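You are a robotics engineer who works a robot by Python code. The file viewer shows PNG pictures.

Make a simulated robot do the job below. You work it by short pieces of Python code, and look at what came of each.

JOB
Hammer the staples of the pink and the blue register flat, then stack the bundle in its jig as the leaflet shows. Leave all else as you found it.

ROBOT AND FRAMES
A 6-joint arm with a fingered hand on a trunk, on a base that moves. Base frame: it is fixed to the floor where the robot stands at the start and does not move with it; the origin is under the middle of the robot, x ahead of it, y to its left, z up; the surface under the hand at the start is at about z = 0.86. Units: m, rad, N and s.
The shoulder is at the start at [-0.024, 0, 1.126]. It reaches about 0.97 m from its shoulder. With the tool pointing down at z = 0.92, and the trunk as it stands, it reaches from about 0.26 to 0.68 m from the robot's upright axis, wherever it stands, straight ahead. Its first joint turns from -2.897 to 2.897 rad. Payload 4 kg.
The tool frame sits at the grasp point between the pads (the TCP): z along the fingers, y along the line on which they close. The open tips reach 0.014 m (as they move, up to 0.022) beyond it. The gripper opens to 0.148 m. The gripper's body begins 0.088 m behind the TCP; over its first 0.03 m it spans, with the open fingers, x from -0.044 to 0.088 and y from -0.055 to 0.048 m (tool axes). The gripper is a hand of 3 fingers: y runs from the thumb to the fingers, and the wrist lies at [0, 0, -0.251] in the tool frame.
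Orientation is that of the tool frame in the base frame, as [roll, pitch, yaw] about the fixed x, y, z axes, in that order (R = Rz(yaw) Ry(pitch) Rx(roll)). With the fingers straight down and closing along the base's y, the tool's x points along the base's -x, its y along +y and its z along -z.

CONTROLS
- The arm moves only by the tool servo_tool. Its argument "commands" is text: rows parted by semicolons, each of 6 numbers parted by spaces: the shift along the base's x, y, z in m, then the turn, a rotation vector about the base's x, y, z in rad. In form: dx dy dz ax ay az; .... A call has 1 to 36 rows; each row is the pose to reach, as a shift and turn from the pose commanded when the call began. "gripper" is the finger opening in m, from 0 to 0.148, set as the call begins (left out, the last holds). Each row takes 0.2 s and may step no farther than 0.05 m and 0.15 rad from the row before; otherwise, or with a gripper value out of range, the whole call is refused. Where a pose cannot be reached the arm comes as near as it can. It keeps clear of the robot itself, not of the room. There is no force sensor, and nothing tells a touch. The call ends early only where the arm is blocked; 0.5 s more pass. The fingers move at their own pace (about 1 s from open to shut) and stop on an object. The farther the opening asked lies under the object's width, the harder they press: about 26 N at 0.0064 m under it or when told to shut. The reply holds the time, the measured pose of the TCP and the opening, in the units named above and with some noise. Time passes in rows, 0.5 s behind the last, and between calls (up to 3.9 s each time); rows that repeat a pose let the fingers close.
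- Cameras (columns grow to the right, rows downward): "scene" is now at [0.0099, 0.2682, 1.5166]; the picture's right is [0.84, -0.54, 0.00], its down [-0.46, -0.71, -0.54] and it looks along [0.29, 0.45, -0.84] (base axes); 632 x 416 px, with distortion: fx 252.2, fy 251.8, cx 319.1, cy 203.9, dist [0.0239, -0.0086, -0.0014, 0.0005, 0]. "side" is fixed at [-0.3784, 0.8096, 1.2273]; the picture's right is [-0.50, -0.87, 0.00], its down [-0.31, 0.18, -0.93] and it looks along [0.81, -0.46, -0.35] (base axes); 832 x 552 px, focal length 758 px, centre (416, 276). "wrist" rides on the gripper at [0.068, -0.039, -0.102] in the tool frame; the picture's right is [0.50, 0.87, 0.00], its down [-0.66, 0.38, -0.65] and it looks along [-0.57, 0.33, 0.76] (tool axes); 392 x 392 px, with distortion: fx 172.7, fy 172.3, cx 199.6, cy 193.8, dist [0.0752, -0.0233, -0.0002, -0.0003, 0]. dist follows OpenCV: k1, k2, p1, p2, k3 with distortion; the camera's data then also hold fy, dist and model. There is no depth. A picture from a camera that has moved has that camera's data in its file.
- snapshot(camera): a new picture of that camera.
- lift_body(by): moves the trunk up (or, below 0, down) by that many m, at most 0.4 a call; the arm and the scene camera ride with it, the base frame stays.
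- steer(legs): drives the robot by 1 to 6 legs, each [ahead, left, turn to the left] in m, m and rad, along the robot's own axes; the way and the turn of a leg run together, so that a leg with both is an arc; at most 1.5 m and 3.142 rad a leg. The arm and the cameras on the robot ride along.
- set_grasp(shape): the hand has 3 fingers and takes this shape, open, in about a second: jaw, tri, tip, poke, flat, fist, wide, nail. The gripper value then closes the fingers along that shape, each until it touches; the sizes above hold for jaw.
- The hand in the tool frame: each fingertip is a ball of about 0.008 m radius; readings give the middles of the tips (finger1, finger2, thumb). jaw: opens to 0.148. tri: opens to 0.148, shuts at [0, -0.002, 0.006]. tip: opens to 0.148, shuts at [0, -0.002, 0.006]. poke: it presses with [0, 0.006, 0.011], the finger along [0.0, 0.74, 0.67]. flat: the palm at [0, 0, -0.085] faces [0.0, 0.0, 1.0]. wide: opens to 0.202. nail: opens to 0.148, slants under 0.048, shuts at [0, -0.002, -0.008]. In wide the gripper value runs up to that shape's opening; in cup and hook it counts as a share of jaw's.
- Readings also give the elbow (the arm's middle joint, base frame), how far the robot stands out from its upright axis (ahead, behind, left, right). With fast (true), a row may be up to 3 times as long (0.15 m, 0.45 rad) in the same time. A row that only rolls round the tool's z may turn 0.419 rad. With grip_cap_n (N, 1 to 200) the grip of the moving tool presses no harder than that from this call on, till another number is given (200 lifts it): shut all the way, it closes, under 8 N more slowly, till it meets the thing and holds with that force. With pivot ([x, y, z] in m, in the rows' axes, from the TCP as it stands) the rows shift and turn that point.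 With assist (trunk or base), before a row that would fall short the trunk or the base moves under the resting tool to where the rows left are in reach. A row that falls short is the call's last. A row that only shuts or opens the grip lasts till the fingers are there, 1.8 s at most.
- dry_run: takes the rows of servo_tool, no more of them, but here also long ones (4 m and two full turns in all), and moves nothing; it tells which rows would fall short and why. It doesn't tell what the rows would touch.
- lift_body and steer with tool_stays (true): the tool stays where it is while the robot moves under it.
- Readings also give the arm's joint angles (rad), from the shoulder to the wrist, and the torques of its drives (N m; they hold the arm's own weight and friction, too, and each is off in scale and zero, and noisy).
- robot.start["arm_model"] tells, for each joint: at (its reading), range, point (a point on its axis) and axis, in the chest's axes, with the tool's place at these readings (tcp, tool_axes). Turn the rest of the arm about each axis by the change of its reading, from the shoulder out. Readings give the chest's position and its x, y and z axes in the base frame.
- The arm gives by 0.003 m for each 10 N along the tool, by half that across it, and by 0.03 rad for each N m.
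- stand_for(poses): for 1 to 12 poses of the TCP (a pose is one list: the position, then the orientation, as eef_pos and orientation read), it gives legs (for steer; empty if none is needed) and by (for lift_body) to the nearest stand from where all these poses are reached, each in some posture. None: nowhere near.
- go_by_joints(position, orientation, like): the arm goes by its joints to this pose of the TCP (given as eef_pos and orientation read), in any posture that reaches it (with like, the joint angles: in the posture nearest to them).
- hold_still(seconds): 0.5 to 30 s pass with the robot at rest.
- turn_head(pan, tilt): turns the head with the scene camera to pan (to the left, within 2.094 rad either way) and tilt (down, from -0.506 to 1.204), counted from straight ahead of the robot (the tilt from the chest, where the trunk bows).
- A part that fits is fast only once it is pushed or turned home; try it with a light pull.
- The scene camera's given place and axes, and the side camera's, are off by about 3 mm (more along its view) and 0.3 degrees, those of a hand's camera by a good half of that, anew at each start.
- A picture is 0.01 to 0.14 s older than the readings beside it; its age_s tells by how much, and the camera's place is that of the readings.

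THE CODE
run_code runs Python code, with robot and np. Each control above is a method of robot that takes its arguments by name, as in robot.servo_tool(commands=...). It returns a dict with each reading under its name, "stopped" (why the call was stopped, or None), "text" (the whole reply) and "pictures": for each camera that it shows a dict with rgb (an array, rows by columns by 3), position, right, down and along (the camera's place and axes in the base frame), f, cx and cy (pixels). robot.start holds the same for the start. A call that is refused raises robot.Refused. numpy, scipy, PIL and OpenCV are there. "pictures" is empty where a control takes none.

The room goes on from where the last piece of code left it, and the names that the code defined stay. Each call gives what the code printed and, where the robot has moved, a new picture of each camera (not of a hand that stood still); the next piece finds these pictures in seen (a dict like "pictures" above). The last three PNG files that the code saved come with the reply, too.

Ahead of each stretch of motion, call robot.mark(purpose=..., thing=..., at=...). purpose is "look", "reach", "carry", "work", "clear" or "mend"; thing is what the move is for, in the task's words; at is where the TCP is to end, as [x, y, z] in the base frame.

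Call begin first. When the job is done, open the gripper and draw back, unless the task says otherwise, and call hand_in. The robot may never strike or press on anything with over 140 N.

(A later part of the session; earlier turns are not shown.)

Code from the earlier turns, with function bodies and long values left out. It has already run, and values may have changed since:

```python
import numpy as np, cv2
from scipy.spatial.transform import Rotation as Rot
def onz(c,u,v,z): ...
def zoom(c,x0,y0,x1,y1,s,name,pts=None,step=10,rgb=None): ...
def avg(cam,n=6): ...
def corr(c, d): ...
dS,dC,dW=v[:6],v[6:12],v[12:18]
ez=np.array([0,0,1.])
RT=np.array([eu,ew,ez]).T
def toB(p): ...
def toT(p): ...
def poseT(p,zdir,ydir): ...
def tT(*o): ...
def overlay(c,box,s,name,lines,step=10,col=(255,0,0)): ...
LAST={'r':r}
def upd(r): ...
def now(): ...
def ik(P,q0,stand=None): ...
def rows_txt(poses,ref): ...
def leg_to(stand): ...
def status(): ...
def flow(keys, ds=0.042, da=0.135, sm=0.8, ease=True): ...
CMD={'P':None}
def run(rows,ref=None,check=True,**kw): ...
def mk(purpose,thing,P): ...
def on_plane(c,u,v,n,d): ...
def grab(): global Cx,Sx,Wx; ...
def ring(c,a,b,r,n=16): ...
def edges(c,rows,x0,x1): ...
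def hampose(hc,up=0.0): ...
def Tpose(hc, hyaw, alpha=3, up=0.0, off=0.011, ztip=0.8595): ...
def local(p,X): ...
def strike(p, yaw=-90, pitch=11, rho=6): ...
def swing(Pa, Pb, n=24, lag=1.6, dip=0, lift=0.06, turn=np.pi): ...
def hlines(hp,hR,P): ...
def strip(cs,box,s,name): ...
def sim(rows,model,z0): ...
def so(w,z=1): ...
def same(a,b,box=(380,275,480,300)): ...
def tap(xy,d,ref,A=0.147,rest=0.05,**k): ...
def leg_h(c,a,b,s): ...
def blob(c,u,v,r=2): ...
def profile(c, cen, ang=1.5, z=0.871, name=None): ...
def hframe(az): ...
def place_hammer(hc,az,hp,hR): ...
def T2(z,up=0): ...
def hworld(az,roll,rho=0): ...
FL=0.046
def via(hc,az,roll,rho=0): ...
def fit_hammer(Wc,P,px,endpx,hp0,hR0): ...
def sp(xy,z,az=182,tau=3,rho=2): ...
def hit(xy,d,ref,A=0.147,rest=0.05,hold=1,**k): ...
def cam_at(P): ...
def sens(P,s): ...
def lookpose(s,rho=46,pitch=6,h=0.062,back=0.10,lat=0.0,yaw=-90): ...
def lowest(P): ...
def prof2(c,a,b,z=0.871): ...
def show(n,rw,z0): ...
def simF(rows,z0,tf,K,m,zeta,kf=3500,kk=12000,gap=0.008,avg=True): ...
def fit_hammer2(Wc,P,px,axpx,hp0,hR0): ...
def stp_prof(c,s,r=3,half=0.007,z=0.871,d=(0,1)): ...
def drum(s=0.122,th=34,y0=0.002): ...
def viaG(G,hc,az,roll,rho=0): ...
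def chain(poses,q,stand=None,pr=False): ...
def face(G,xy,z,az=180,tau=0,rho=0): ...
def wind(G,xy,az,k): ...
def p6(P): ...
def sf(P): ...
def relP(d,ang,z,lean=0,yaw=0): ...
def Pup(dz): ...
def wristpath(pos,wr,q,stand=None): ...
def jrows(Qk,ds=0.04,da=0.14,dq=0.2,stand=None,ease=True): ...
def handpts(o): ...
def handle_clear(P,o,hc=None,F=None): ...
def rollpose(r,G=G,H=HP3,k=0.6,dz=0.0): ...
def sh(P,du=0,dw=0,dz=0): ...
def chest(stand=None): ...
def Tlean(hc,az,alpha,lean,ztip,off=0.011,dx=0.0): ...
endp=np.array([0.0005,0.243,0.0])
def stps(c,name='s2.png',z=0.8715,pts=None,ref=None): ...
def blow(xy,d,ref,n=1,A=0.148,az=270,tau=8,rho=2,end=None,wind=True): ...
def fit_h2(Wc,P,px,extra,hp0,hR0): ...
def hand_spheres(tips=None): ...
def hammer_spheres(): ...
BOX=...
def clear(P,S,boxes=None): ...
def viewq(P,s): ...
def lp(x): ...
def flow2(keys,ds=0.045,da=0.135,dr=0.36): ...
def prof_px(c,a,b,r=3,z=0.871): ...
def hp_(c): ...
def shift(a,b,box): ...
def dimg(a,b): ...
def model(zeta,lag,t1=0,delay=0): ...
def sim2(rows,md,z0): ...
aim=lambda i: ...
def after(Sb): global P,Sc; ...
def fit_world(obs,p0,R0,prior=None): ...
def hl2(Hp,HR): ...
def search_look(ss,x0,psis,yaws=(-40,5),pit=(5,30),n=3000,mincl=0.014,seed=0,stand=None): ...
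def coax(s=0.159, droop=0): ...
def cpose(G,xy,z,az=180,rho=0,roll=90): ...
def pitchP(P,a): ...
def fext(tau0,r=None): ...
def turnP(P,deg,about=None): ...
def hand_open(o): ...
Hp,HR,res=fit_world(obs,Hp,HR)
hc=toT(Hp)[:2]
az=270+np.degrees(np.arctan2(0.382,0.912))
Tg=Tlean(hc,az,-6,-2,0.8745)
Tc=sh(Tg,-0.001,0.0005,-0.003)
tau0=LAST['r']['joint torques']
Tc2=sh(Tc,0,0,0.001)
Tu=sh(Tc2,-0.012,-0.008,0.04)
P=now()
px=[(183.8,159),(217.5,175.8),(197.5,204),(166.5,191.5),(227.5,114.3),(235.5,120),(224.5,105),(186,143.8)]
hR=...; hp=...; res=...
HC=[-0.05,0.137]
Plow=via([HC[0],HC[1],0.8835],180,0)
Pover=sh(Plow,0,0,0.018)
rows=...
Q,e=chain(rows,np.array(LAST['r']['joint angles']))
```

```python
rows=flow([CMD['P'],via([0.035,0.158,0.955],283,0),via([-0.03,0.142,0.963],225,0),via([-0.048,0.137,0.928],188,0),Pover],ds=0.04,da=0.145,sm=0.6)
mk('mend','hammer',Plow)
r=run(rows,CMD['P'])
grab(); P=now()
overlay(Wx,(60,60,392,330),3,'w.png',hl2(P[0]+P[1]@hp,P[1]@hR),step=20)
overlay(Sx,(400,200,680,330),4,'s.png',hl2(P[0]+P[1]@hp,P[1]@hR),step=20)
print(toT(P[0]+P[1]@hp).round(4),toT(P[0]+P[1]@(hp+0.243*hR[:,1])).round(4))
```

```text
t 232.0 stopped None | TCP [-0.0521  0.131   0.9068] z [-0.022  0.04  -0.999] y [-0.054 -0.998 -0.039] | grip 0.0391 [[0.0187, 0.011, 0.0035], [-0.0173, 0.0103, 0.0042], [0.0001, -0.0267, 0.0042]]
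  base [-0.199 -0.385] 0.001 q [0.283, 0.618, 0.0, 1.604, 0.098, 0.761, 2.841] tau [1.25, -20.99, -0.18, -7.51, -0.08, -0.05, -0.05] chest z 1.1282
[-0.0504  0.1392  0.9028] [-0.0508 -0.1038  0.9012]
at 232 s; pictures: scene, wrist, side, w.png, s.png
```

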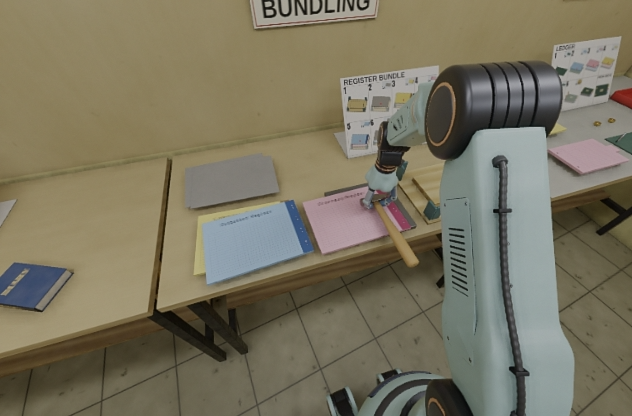

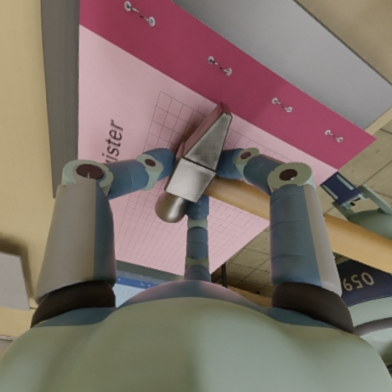

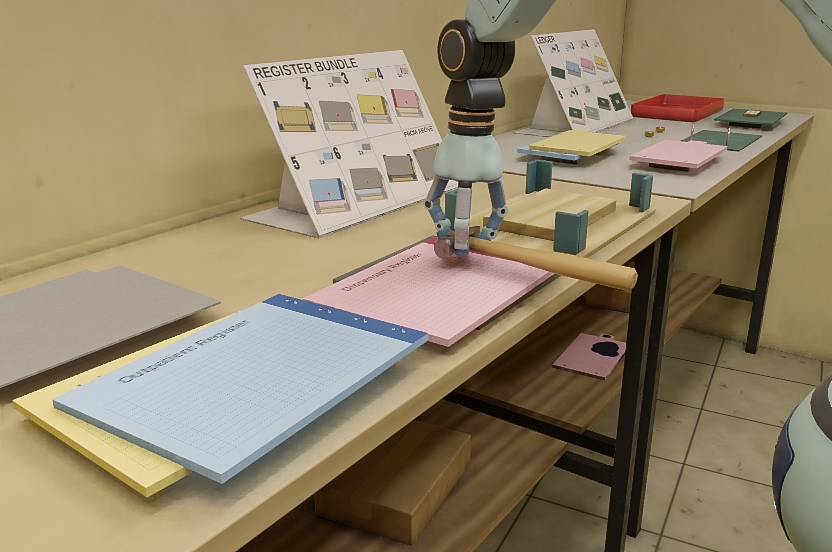

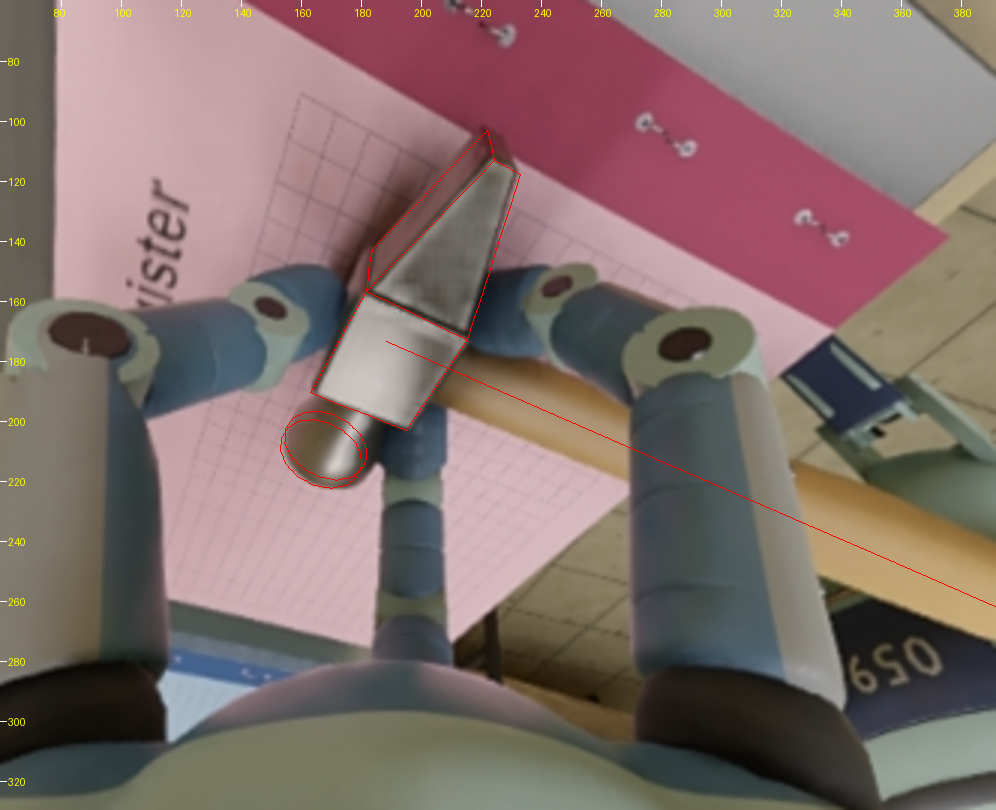

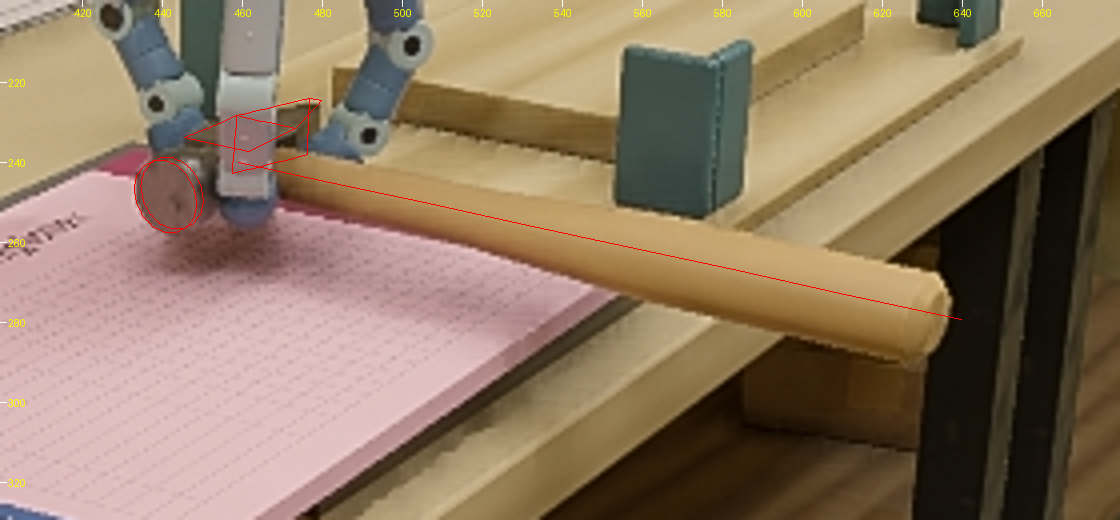

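```python
tau0=LAST['r']['joint torques']
Pl=sh(Plow,0,-0.001,-0.002)
r=run([sh(Pl,0,0,0.009),sh(Pl,0,0,0.002),Pl],CMD['P']); print(fext(tau0))
r=run([Pl,Pl],Pl,gripper=0.052)
grab(); Hp,HR=toB([HC[0],HC[1]+0.001,0.8835]),hframe(180)
overlay(Wx,(60,60,392,330),3,'w.png',hl2(Hp,HR),step=20)
overlay(Sx,(400,200,680,330),4,'s.png',hl2(Hp,HR),step=20)
```

```text
t 232.8 stopped None | TCP [-0.0522  0.1295  0.8892] z [-0.024  0.036 -0.999] y [-0.054 -0.998 -0.035] | grip 0.0397 [[0.0187, 0.0102, 0.0039], [-0.0173, 0.0096, 0.0031], [0.0001, -0.0267, 0.0042]]
  base [-0.199 -0.385] 0.001 q [0.284, 0.646, 0.0, 1.611, 0.106, 0.73, 2.831] tau [2.24, -18.56, -0.48, -5.29, -0.32, 0.24, -0.03] chest z 1.1286
[-1.1  2.7  3.5]
t 234.3 stopped None | TCP [-0.053   0.1293  0.8908] z [-0.021  0.034 -0.999] y [-0.051 -0.998 -0.033] | grip 0.0551 [[0.0298, 0.0181, 0.0044], [-0.034, 0.0198, 0.0061], [-0.0015, -0.0341, 0.006]]
  base [-0.199 -0.385] 0.001 q [0.281, 0.648, 0.0, 1.604, 0.098, 0.738, 2.84] tau [1.69, -14.8, -0.27, -3.84, -0.4, 0.14, 0.04] chest z 1.1285
at 234 s; pictures: scene, wrist, side, w.png, s.png
```

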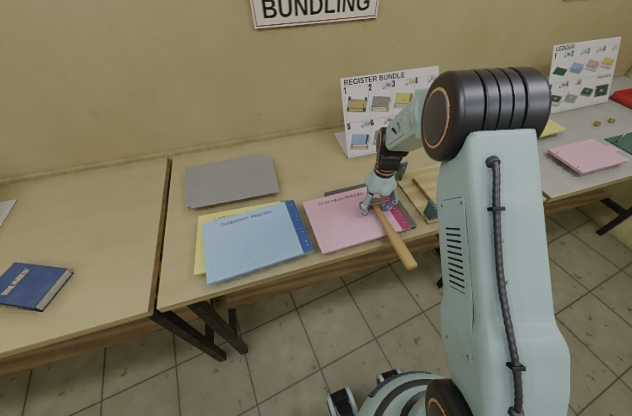

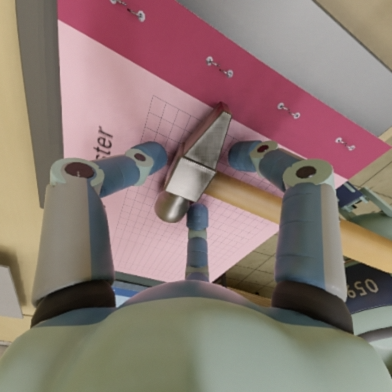

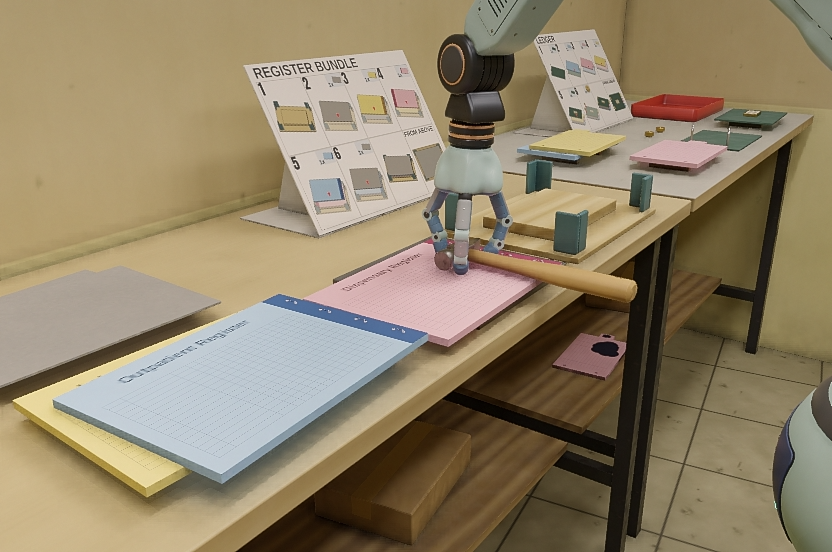

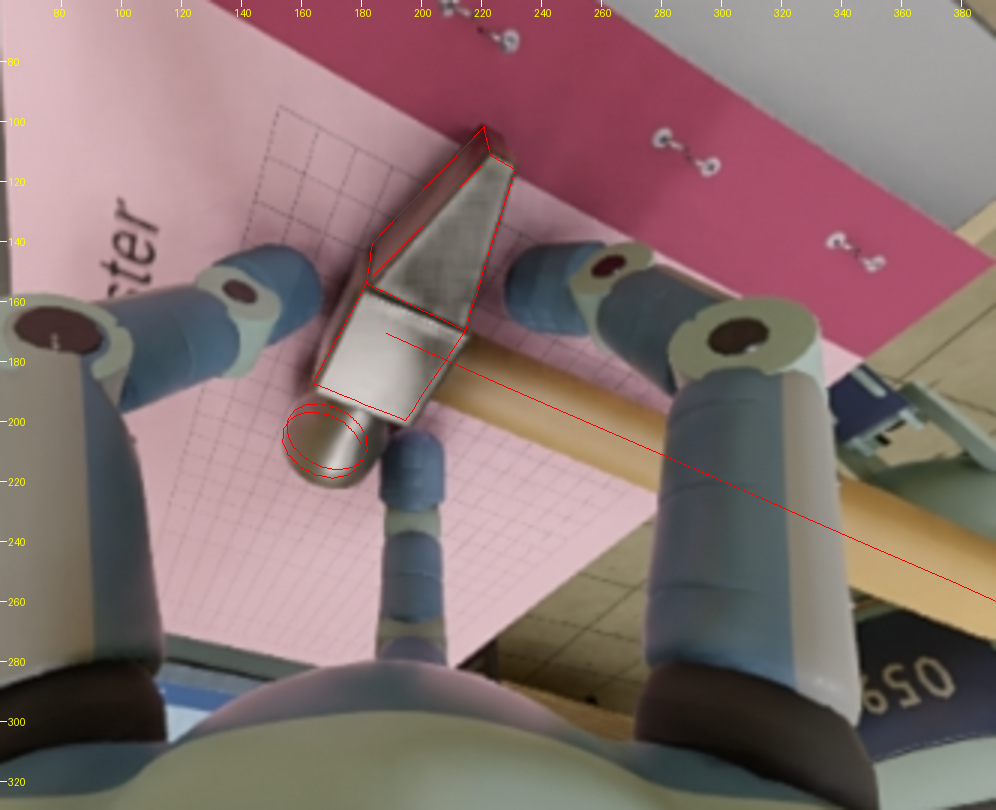

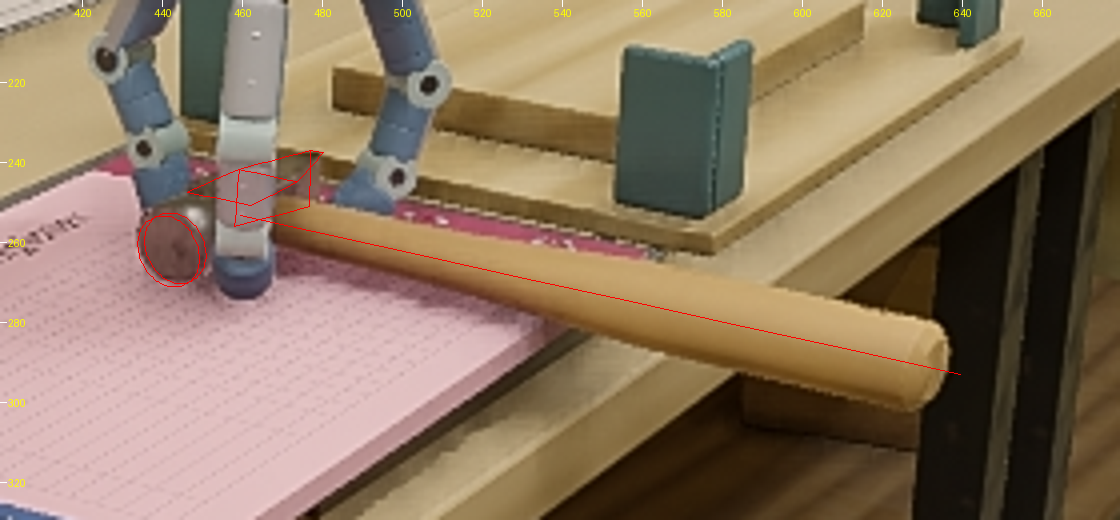

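```python
W_d=corr(avg('wrist',8),dW)
pts_=[]
for a,b in [((114,1.5),(141,16)),((209.5,61.5),(230,73.5)),((280.5,106),(296.5,115.5)),((338.5,140),(351.5,147.5))]:
    try:
        for _ in range(2): a=blob(W_d,*a,3); b=blob(W_d,*b,3)
    except Exception: pass
    A,B=toT(onz(W_d,*a,0.871)),toT(onz(W_d,*b,0.871)); print(((A+B)/2).round(4),np.linalg.norm(A-B).round(4))
stB=(-0.27,-0.67,0.0)
Pu=sh(Pl,0,0,0.075)
mk('clear','hammer',Pu)
r=run([sh(Pl,0,0,0.012),sh(Pl,0,0,0.04),sh(Pl,0,0,0.065),Pu],Pl)
grab(); overlay(Sx,(400,200,680,330),4,'s.png',hl2(Hp,HR),step=20); C_d=Cx; W_e=Wx
mk('reach','hammer handle',viaG(coax(),[HC[0],HC[1],0.885],180,0))
upd(robot.steer(legs=[leg_to(stB)])); status(); CMD['P']=now()
grab(); overlay(Wx,(0,0,392,392),3,'w.png',hl2(Hp,HR),step=20)
```

```text
[0.0106 0.1988 0.871 ] 0.0124
[0.0129 0.1489 0.871 ] 0.0134
[0.0134 0.0988 0.871 ] 0.0133
[0.0143 0.0486 0.871 ] 0.0127
t 235.5 stopped None | TCP [-0.052   0.1276  0.9631] z [-0.023  0.036 -0.999] y [-0.051 -0.998 -0.035] | grip 0.0533 [[0.0301, 0.017, 0.0065], [-0.0299, 0.0167, 0.0064], [-0.0015, -0.0341, 0.006]]
  base [-0.199 -0.385] 0.001 q [0.288, 0.527, 0.0, 1.581, 0.091, 0.878, 2.848] tau [1.04, -18.17, -0.55, -7.3, -0.09, -0.05, 0.04] chest z 1.1285
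t 237.9 stopped None | TCP [-0.1224 -0.1592  0.9648] z [-0.022  0.035 -0.999] y [-0.056 -0.998 -0.034] | grip 0.0533 [[0.0301, 0.017, 0.0065], [-0.0299, 0.0167, 0.0064], [-0.0015, -0.0341, 0.006]]
  base [-0.269 -0.672] -0.011 q [0.29, 0.529, 0.0, 1.583, 0.091, 0.878, 2.847] tau [0.96, -18.82, -0.43, -7.06, -0.06, -0.2, -0.05] chest z 1.1272
at 238 s; pictures: scene, wrist, side, s.png, w.png
```

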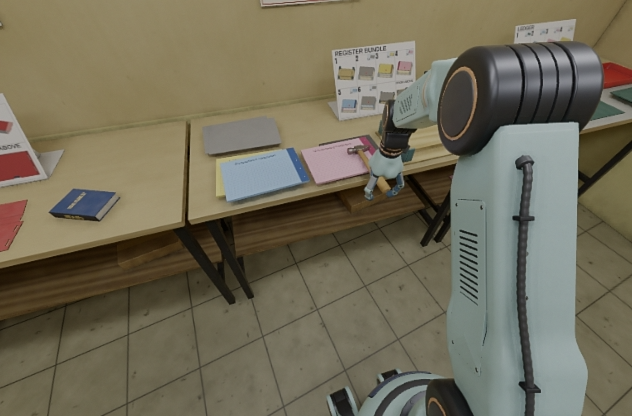

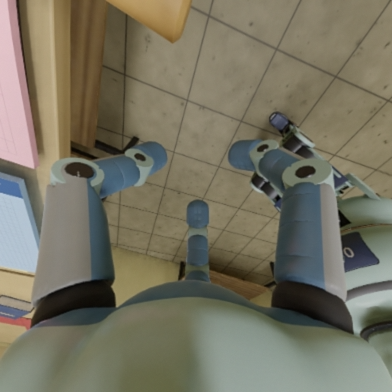

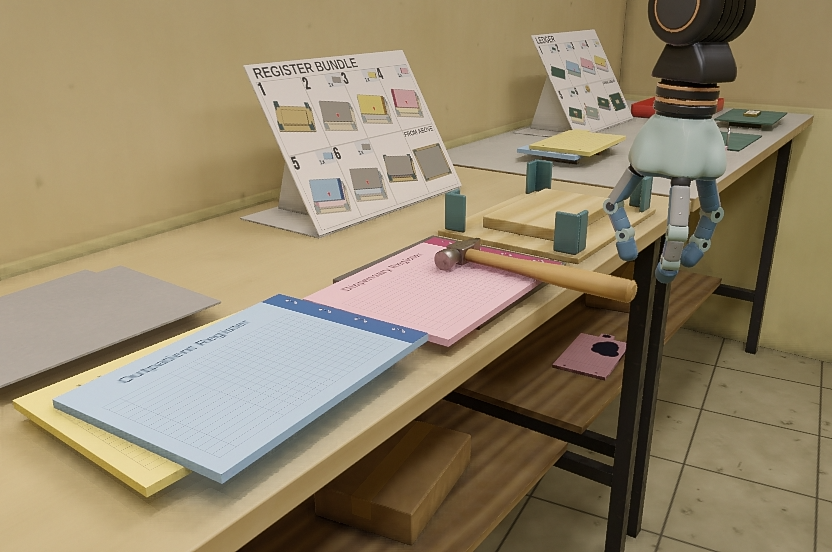

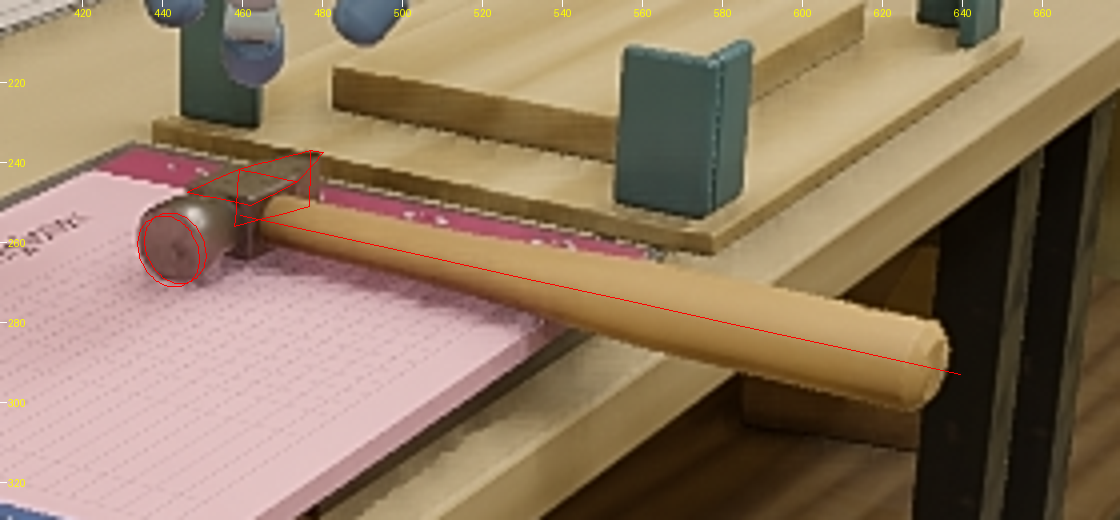

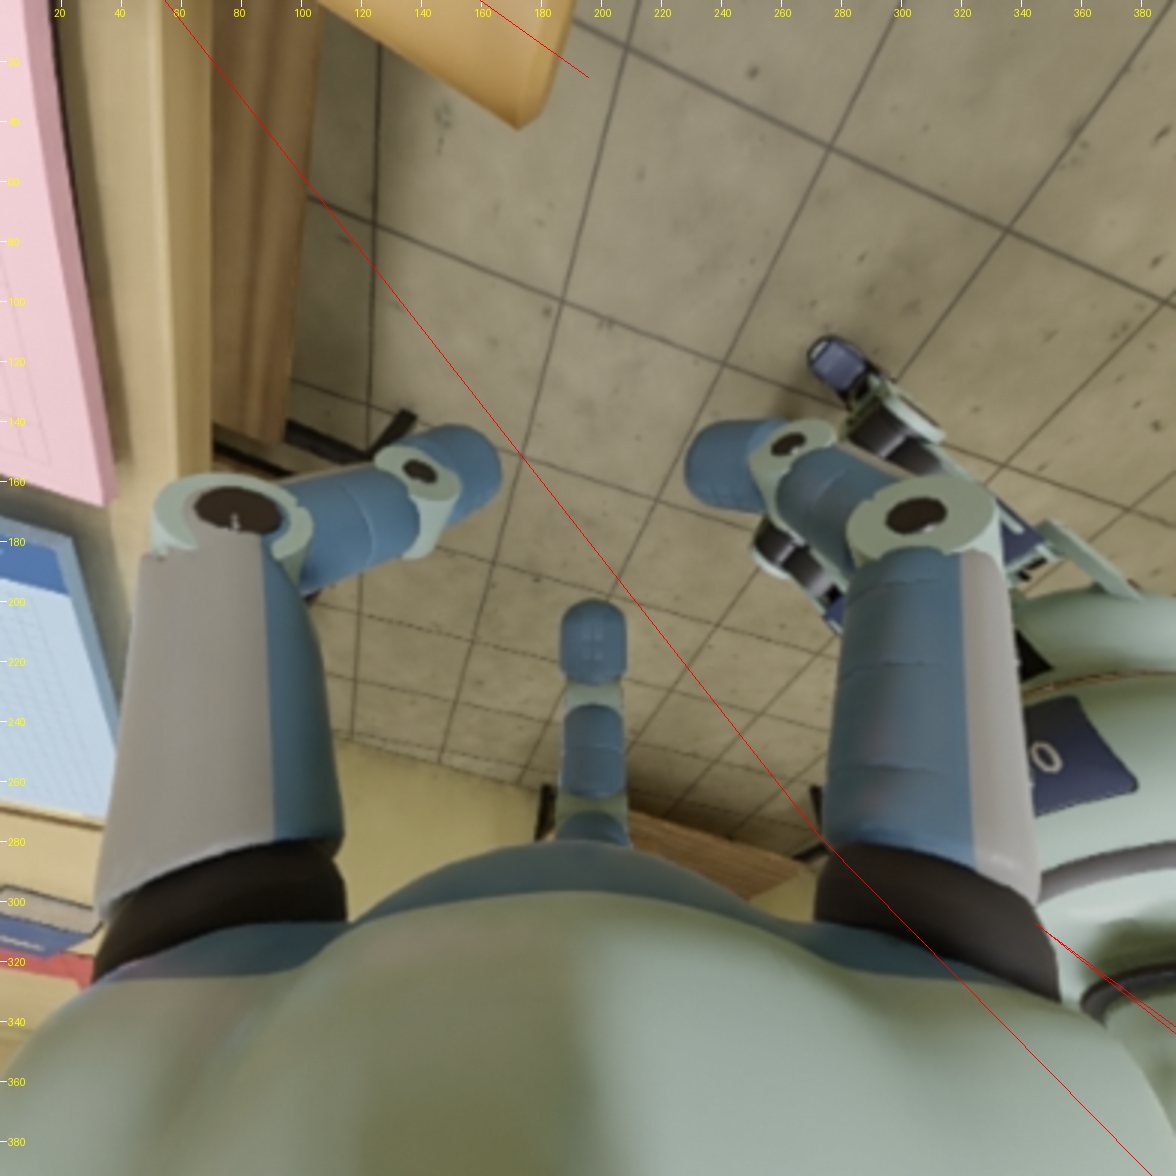

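```python
print(tT((Sx,632.5,290.5),(Wx,183,13)))
STP=[np.array([0.0148,0.0478]),np.array([0.0138,0.0978]),np.array([0.0128,0.1478]),np.array([0.0118,0.1978])]
HE=np.array([-0.0505,-0.104,0.8865]); HH0=np.array([-0.050,0.138,0.8838])
def axial(E,H,ins=0.084,roll=0):
    # tool on the handle's axis, fingertips ins beyond its end
    d=(H-E)/np.linalg.norm(H-E); f=np.cross(-d,ez); f/=np.linalg.norm(f); f=Rot.from_rotvec(-d*np.radians(roll)).as_matrix()@f
    return poseT(E+d*(ins-0.006),d,f)
Ppre=axial(HE,HH0,-0.03); print(toT(Ppre[0]).round(4),(RT.T@Ppre[1]).round(2))
qn=np.array(LAST['r']['joint angles']); q0=ik(CMD['P'],qn)[0]
qe,e=ik(Ppre,np.array([0.7,1.1,0,1.9,2.5,1.6,1.65])); print(qe.round(2),e)
pk=np.array([toT(CMD['P'][0]),[-0.115,-0.175,0.945],[-0.10,-0.185,0.915],[-0.07,-0.175,0.893],toT(Ppre[0])])
wr=np.array([q0[4:],[0.55,0.68,2.6],[1.45,0.72,2.2],[2.2,1.15,1.82],qe[4:]])
_,Qk=wristpath(pk,wr,q0); Qk[0]=q0; Qk[-1]=qe
rows,Q=jrows(Qk,ds=0.045,da=0.143,dq=0.24)
H5=hand_open(0.053)
def hclear(P,S):
    X=np.array([toT(P[0]+P[1]@s[:3]) for s in S]); d=HH0-HE; t=np.clip((X-HE)@d/(d@d),0,1)
    return round(float((np.linalg.norm(X-HE-t[:,None]*d,axis=1)-S[:,3]-0.015).min()),3)
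print(len(rows))
for P_,q in zip(rows,Q): print(toT(P_[0]).round(3),(RT.T@P_[1][:,2]).round(2),q.round(2),hclear(P_,H5))
print(robot.dry_run(commands=rows_txt(rows,CMD['P']))['text'])
```

```text
(array([-0.0484, -0.1064,  0.8847]), [[-0.4, -0.1], [0.7, 0.2]])
[-0.0506 -0.14    0.8869] [[-0.   -1.    0.  ]
 [-0.01  0.    1.  ]
 [-1.   -0.   -0.01]]
[0.58 1.05 0.   2.03 2.56 1.64 1.6 ] 2.376552923419255e-07
17
[-0.121 -0.161  0.961] [-0.07  0.08 -0.99] [0.32 0.51 0.   1.63 0.18 0.82 2.8 ] 0.076
[-0.117 -0.165  0.954] [-0.13  0.17 -0.98] [0.37 0.49 0.   1.71 0.35 0.73 2.71] 0.069
[-0.115 -0.173  0.946] [-0.19  0.23 -0.95] [0.42 0.48 0.   1.78 0.53 0.68 2.61] 0.064
[-0.118 -0.183  0.939] [-0.25  0.28 -0.93] [0.46 0.48 0.   1.84 0.7  0.68 2.53] 0.064
[-0.118 -0.187  0.933] [-0.31  0.33 -0.89] [0.5  0.49 0.   1.88 0.87 0.69 2.45] 0.062
[-0.116 -0.188  0.928] [-0.34  0.4  -0.85] [0.53 0.51 0.   1.92 1.04 0.69 2.38] 0.058
[-0.111 -0.187  0.923] [-0.35  0.46 -0.81] [0.56 0.52 0.   1.95 1.21 0.7  2.31] 0.052
[-0.103 -0.186  0.918] [-0.35  0.54 -0.77] [0.59 0.55 0.   1.99 1.38 0.71 2.23] 0.045
[-0.097 -0.185  0.91 ] [-0.33  0.61 -0.72] [0.61 0.57 0.   2.03 1.56 0.74 2.15] 0.041
[-0.095 -0.185  0.903] [-0.33  0.68 -0.66] [0.63 0.61 0.   2.07 1.73 0.81 2.06] 0.041
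[-0.092 -0.184  0.899] [-0.31  0.75 -0.59] [0.65 0.65 0.   2.11 1.89 0.9  1.98] 0.04
[-0.085 -0.181  0.896] [-0.27  0.82 -0.5 ] [0.66 0.71 0.   2.13 2.04 1.01 1.91] 0.038
[-0.072 -0.176  0.893] [-0.2   0.89 -0.42] [0.67 0.77 0.   2.15 2.18 1.14 1.83] 0.037
[-0.058 -0.167  0.891] [-0.13  0.94 -0.31] [0.66 0.84 0.   2.14 2.32 1.27 1.75] 0.035
[-0.05  -0.155  0.889] [-0.06  0.98 -0.2 ] [0.63 0.92 0.   2.1  2.43 1.42 1.69] 0.029
[-0.049 -0.144  0.887] [-0.01  1.   -0.07] [0.6  1.01 0.   2.06 2.53 1.57 1.63] 0.022
[-0.051 -0.14   0.887] [ 0.    1.   -0.01] [0.58 1.05 0.   2.03 2.56 1.64 1.6 ] 0.021
every row is in reach
fingertips at the last pose, as now bent (base frame): [[0.203, 0.167, 0.855], [0.204, 0.168, 0.915], [0.225, 0.121, 0.885]]
at 238 s; pictures: scene, wrist, side
```

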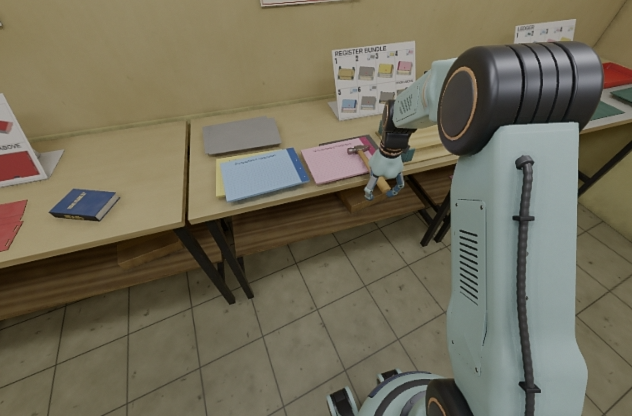

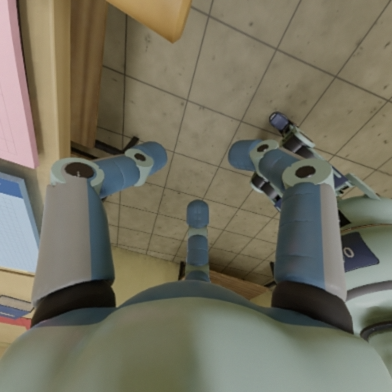

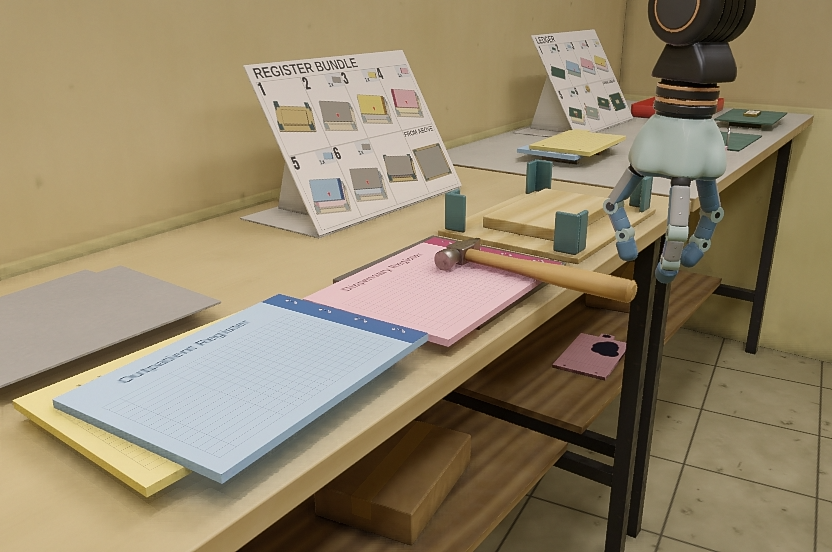

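```python
r=run(rows,CMD['P'])
grab(); P=now()
ln=[[HE,HH0]]
overlay(Wx,(0,0,392,392),3,'w.png',ln,step=20)
overlay(Sx,(540,220,832,400),4,'s.png',ln+[[toT(P[0]+P[1][:,2]*0.05),toT(P[0]-P[1][:,2]*0.085)]],step=20)
```

```text
t 242.2 stopped None | TCP [-0.0509 -0.1399  0.8845] z [-0.004  1.    -0.011] y [-1.    -0.004  0.004] | grip 0.0531 [[0.0301, 0.017, 0.0065], [-0.0288, 0.0166, 0.0064], [-0.0015, -0.0341, 0.006]]
  base [-0.269 -0.673] -0.011 q [0.579, 1.059, 0.0, 2.021, 2.559, 1.641, 1.607] tau [1.45, -19.19, -0.21, -2.44, -0.06, 0.97, -0.02] chest z 1.1272
at 242 s; pictures: scene, wrist, side, w.png, s.png
```

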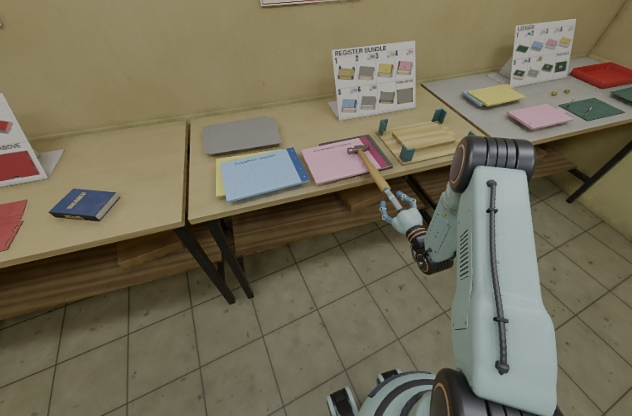

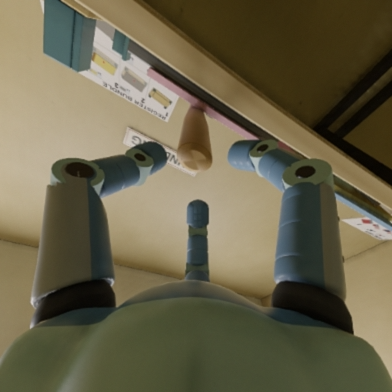

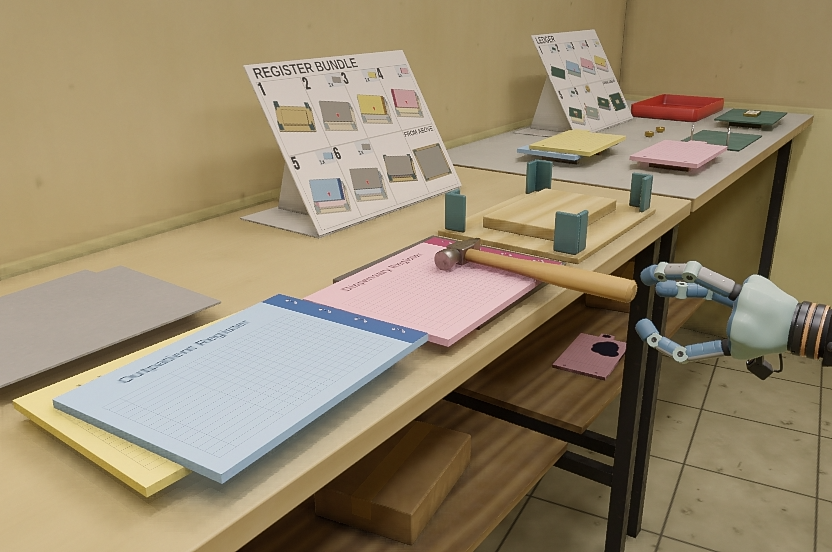

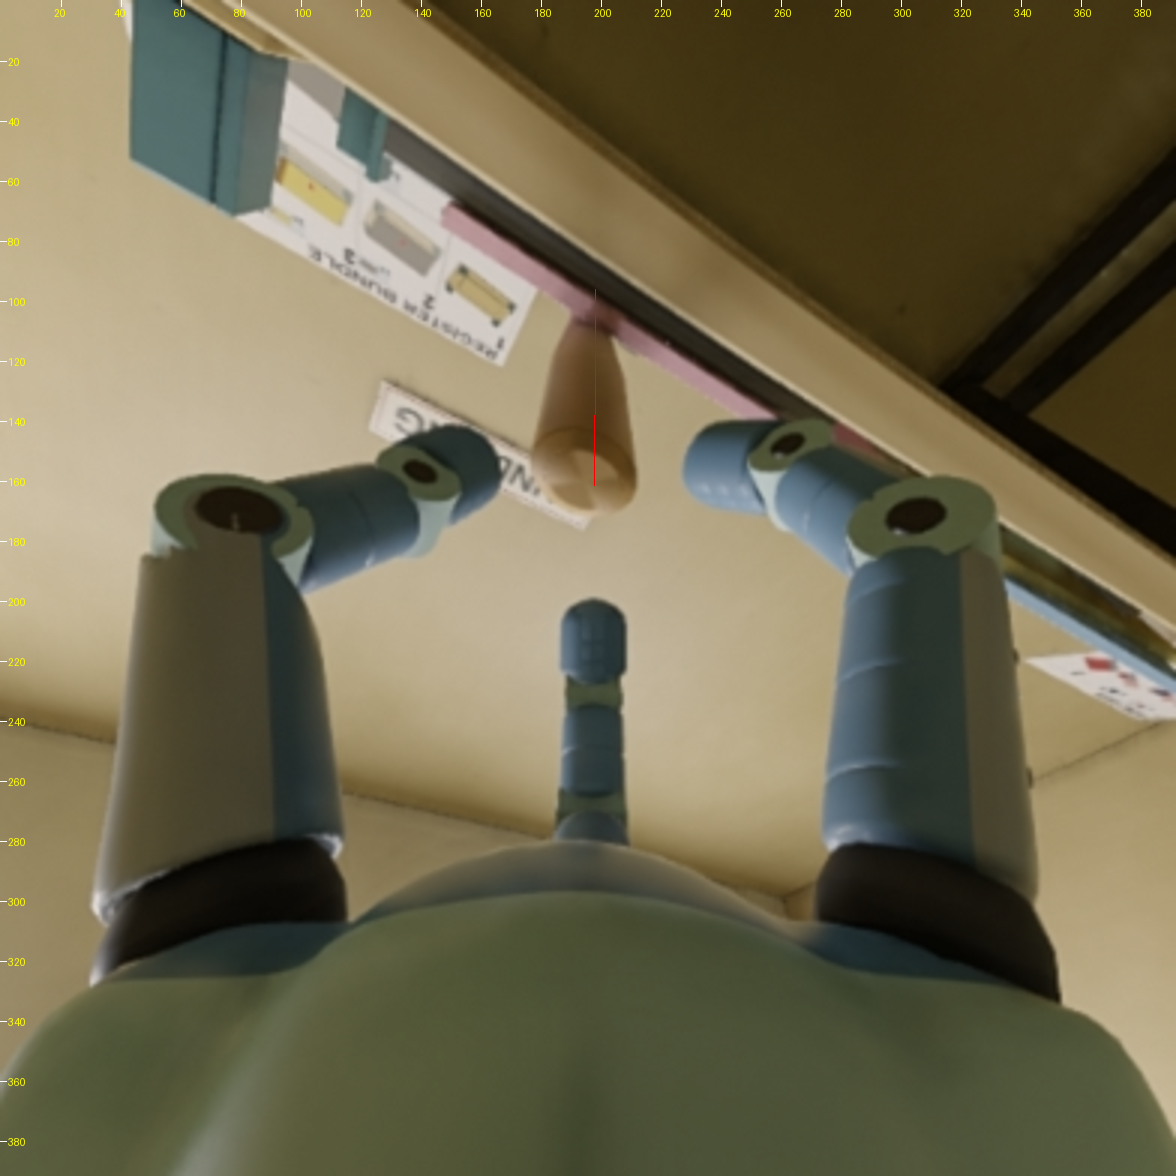

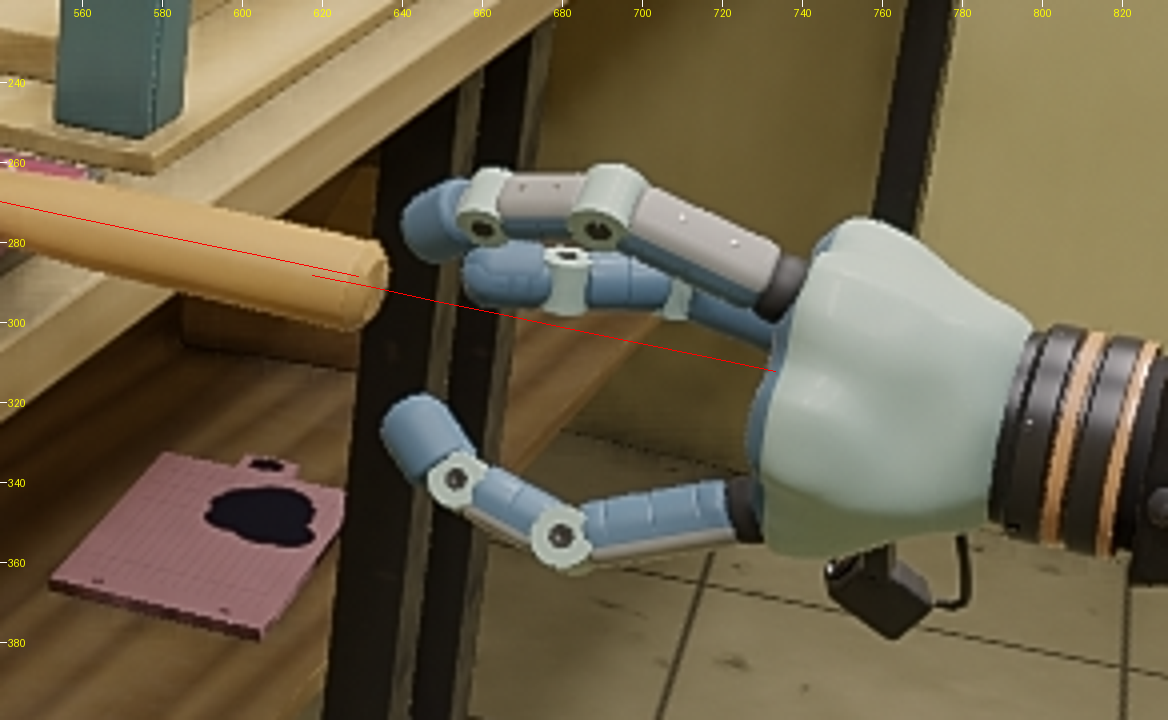

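```python
E,res=tT((Sx,633,291),(Wx,195.3,159)); print(E,res,(P[1].T@(toB(E)-P[0])).round(4))
HE=np.array(E); HH0=np.array([-0.050,0.138,0.8838])
def axial2(ins,droop):
    P_=axial(HE,HH0,ins); c=P_[0]+P_[1][:,2]*0.006; R=P_[1]@Rot.from_rotvec([np.radians(droop),0,0]).as_matrix()
    return c-R[:,2]*0.006,R
Pg=axial2(0.082,9); print((Pg[1].T@(toB(HE)-Pg[0])).round(4),toT(Pg[0]).round(4),(RT.T@Pg[1]).round(2),clear(Pg,H5),ik(Pg,np.array(LAST['r']['joint angles'])))
off=CMD['P'][0]-P[0]; print(RT.T@off)
fix=lambda P_:(P_[0]+off*0.7,P_[1])
rows=flow([CMD['P'],fix(axial2(0.0,1)),fix(axial2(0.05,6)),fix(Pg)],ds=0.026,da=0.08,sm=0.4)
print(len(rows),[hclear(p,H5) for p in rows])
r=run(rows,CMD['P'])
grab(); P=now(); ln=[[HE,HH0]]
overlay(Wx,(0,60,392,392),3,'w.png',ln,step=20)
overlay(Sx,(480,220,772,400),4,'s.png',ln,step=20)
```

```text
[-0.0463 -0.107   0.8836] [[0.1, -0.2], [0.2, -0.2]] [ 0.0005 -0.0048  0.0329]
[ 0.     -0.0128 -0.075 ] [-0.0484 -0.0309  0.8837] [[-0.   -0.99  0.14]
 [ 0.    0.14  0.99]
 [-1.    0.    0.  ]] [(0.0138, 'table', 0), (0.025, 'pink', 0)] (array([0.40309436, 1.09203672, 0.        , 1.75768037, 2.86234   ,
       1.42256878, 1.66759031]), np.float64(0.012016306960498676))
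[ 0.000329   -0.00011855  0.0024016 ]
6 [0.011, 0.008, 0.008, 0.008, 0.008, 0.002]
t 243.9 stopped None | TCP [-0.0468 -0.0301  0.8832] z [0.123 0.992 0.003] y [-0.992  0.123  0.001] | grip 0.0531 [[0.0301, 0.017, 0.0065], [-0.0288, 0.0166, 0.0064], [-0.0015, -0.0341, 0.006]]
  base [-0.269 -0.673] -0.011 q [0.405, 1.101, 0.0, 1.745, 2.852, 1.422, 1.672] tau [1.58, -21.36, -0.03, -3.48, 0.09, 0.97, -0.09] chest z 1.1272
at 244 s; pictures: scene, wrist, side, w.png, s.png
```

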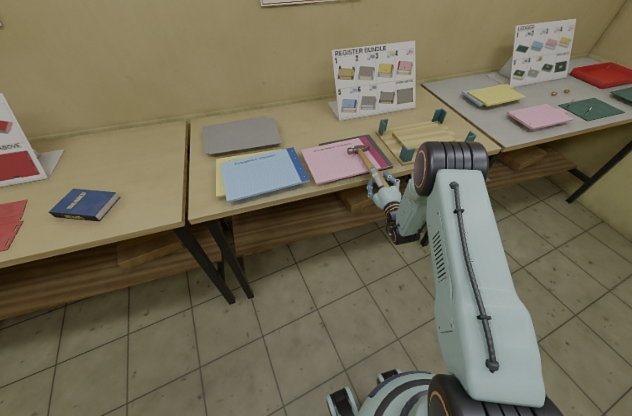

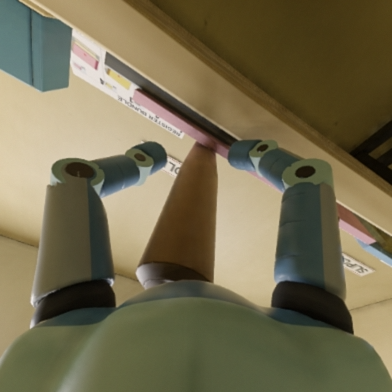

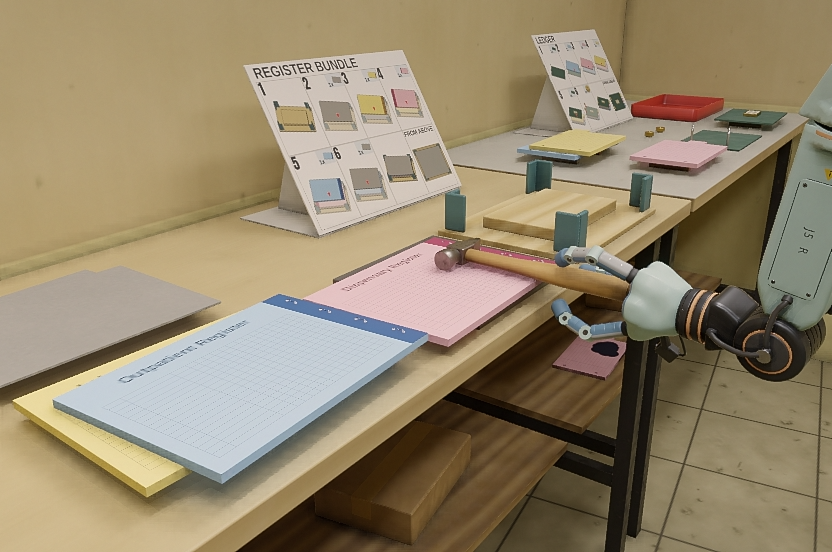

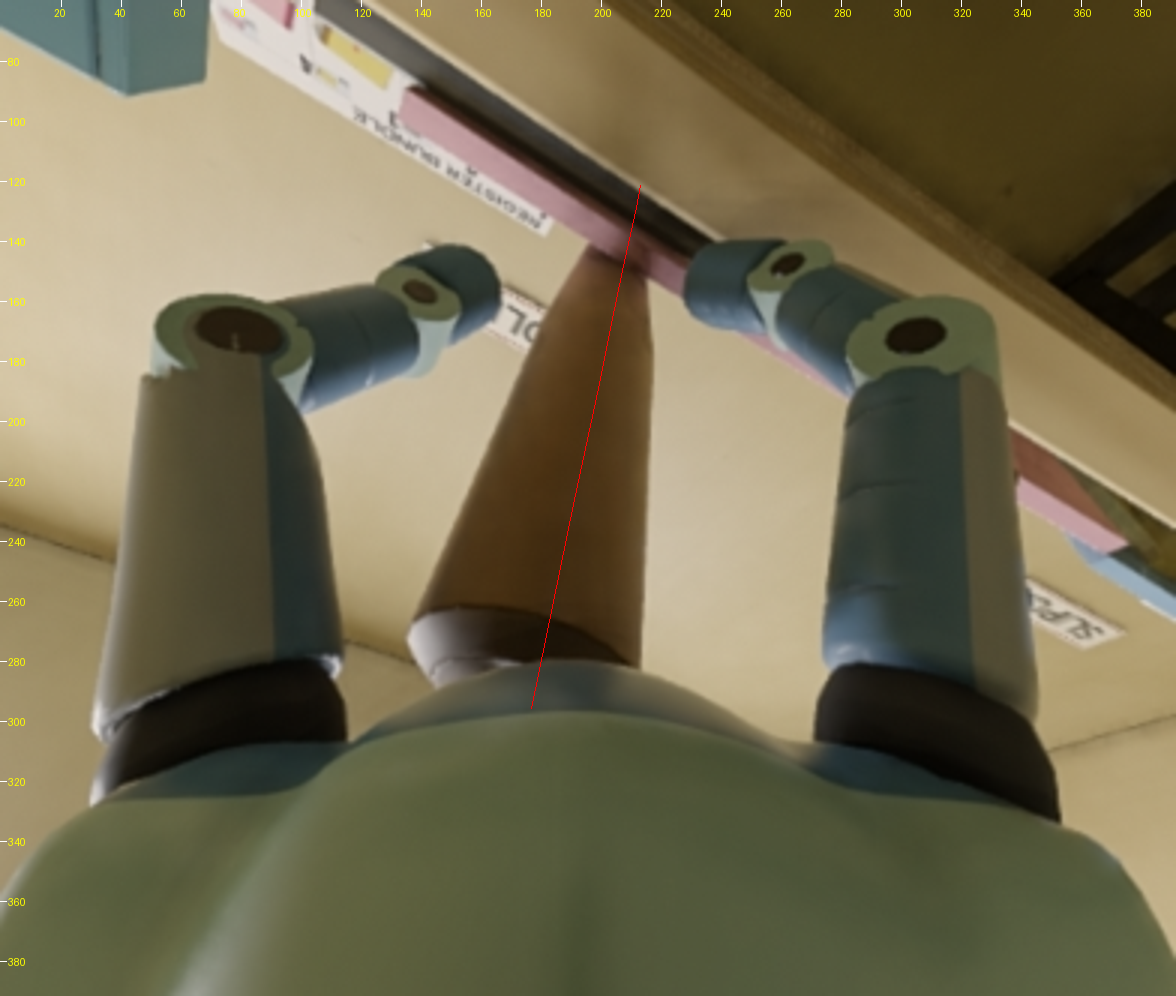

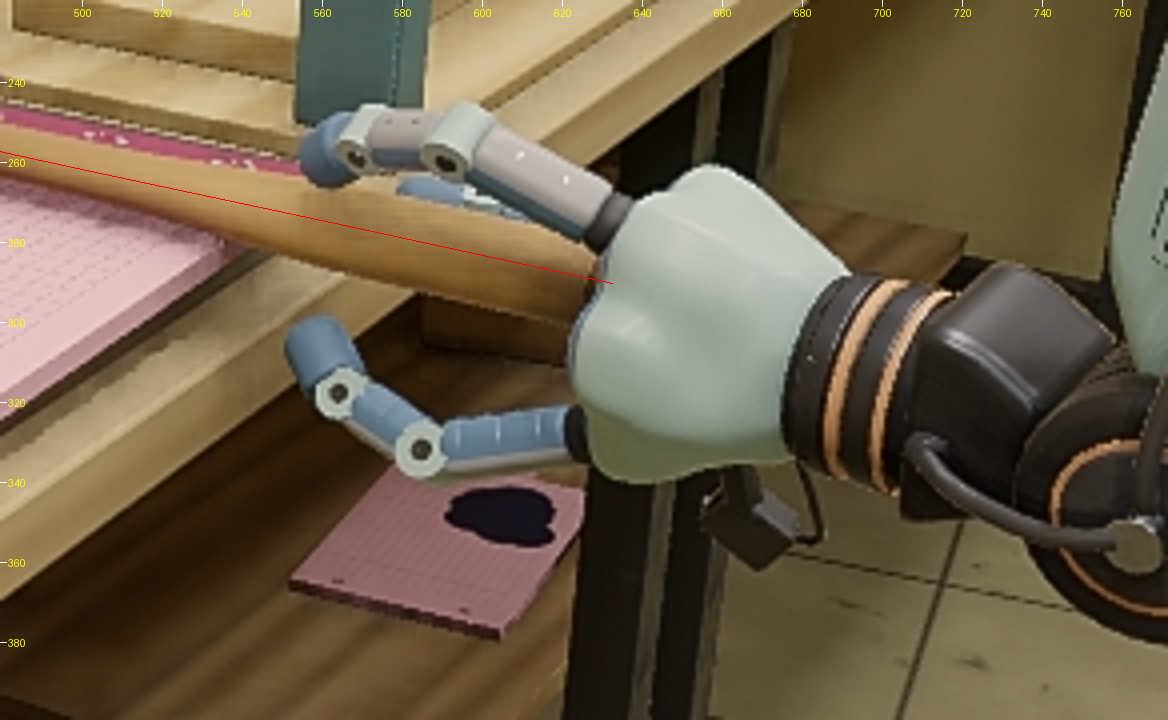

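```python
Pg=CMD['P']
r=run([Pg,Pg,Pg],Pg,gripper=0.016)
grab(); P=now()
overlay(Wx,(0,60,392,392),3,'w.png',ln,step=20)
overlay(Sx,(420,220,712,400),4,'s.png',ln,step=20)
```

```text
t 245.4 stopped None | TCP [-0.046  -0.0295  0.8837] z [0.13  0.991 0.004] y [-0.991  0.13   0.002] | grip 0.03 [[0.0167, 0.0086, 0.0038], [-0.0192, 0.0112, 0.0052], [-0.0006, -0.0192, 0.0044]]
  base [-0.269 -0.673] -0.011 q [0.401, 1.1, 0.0, 1.747, 2.864, 1.422, 1.67] tau [2.06, -19.35, -0.32, -3.07, -0.04, 0.71, -0.06] chest z 1.1272
at 245 s; pictures: scene, wrist, side, w.png, s.png
```

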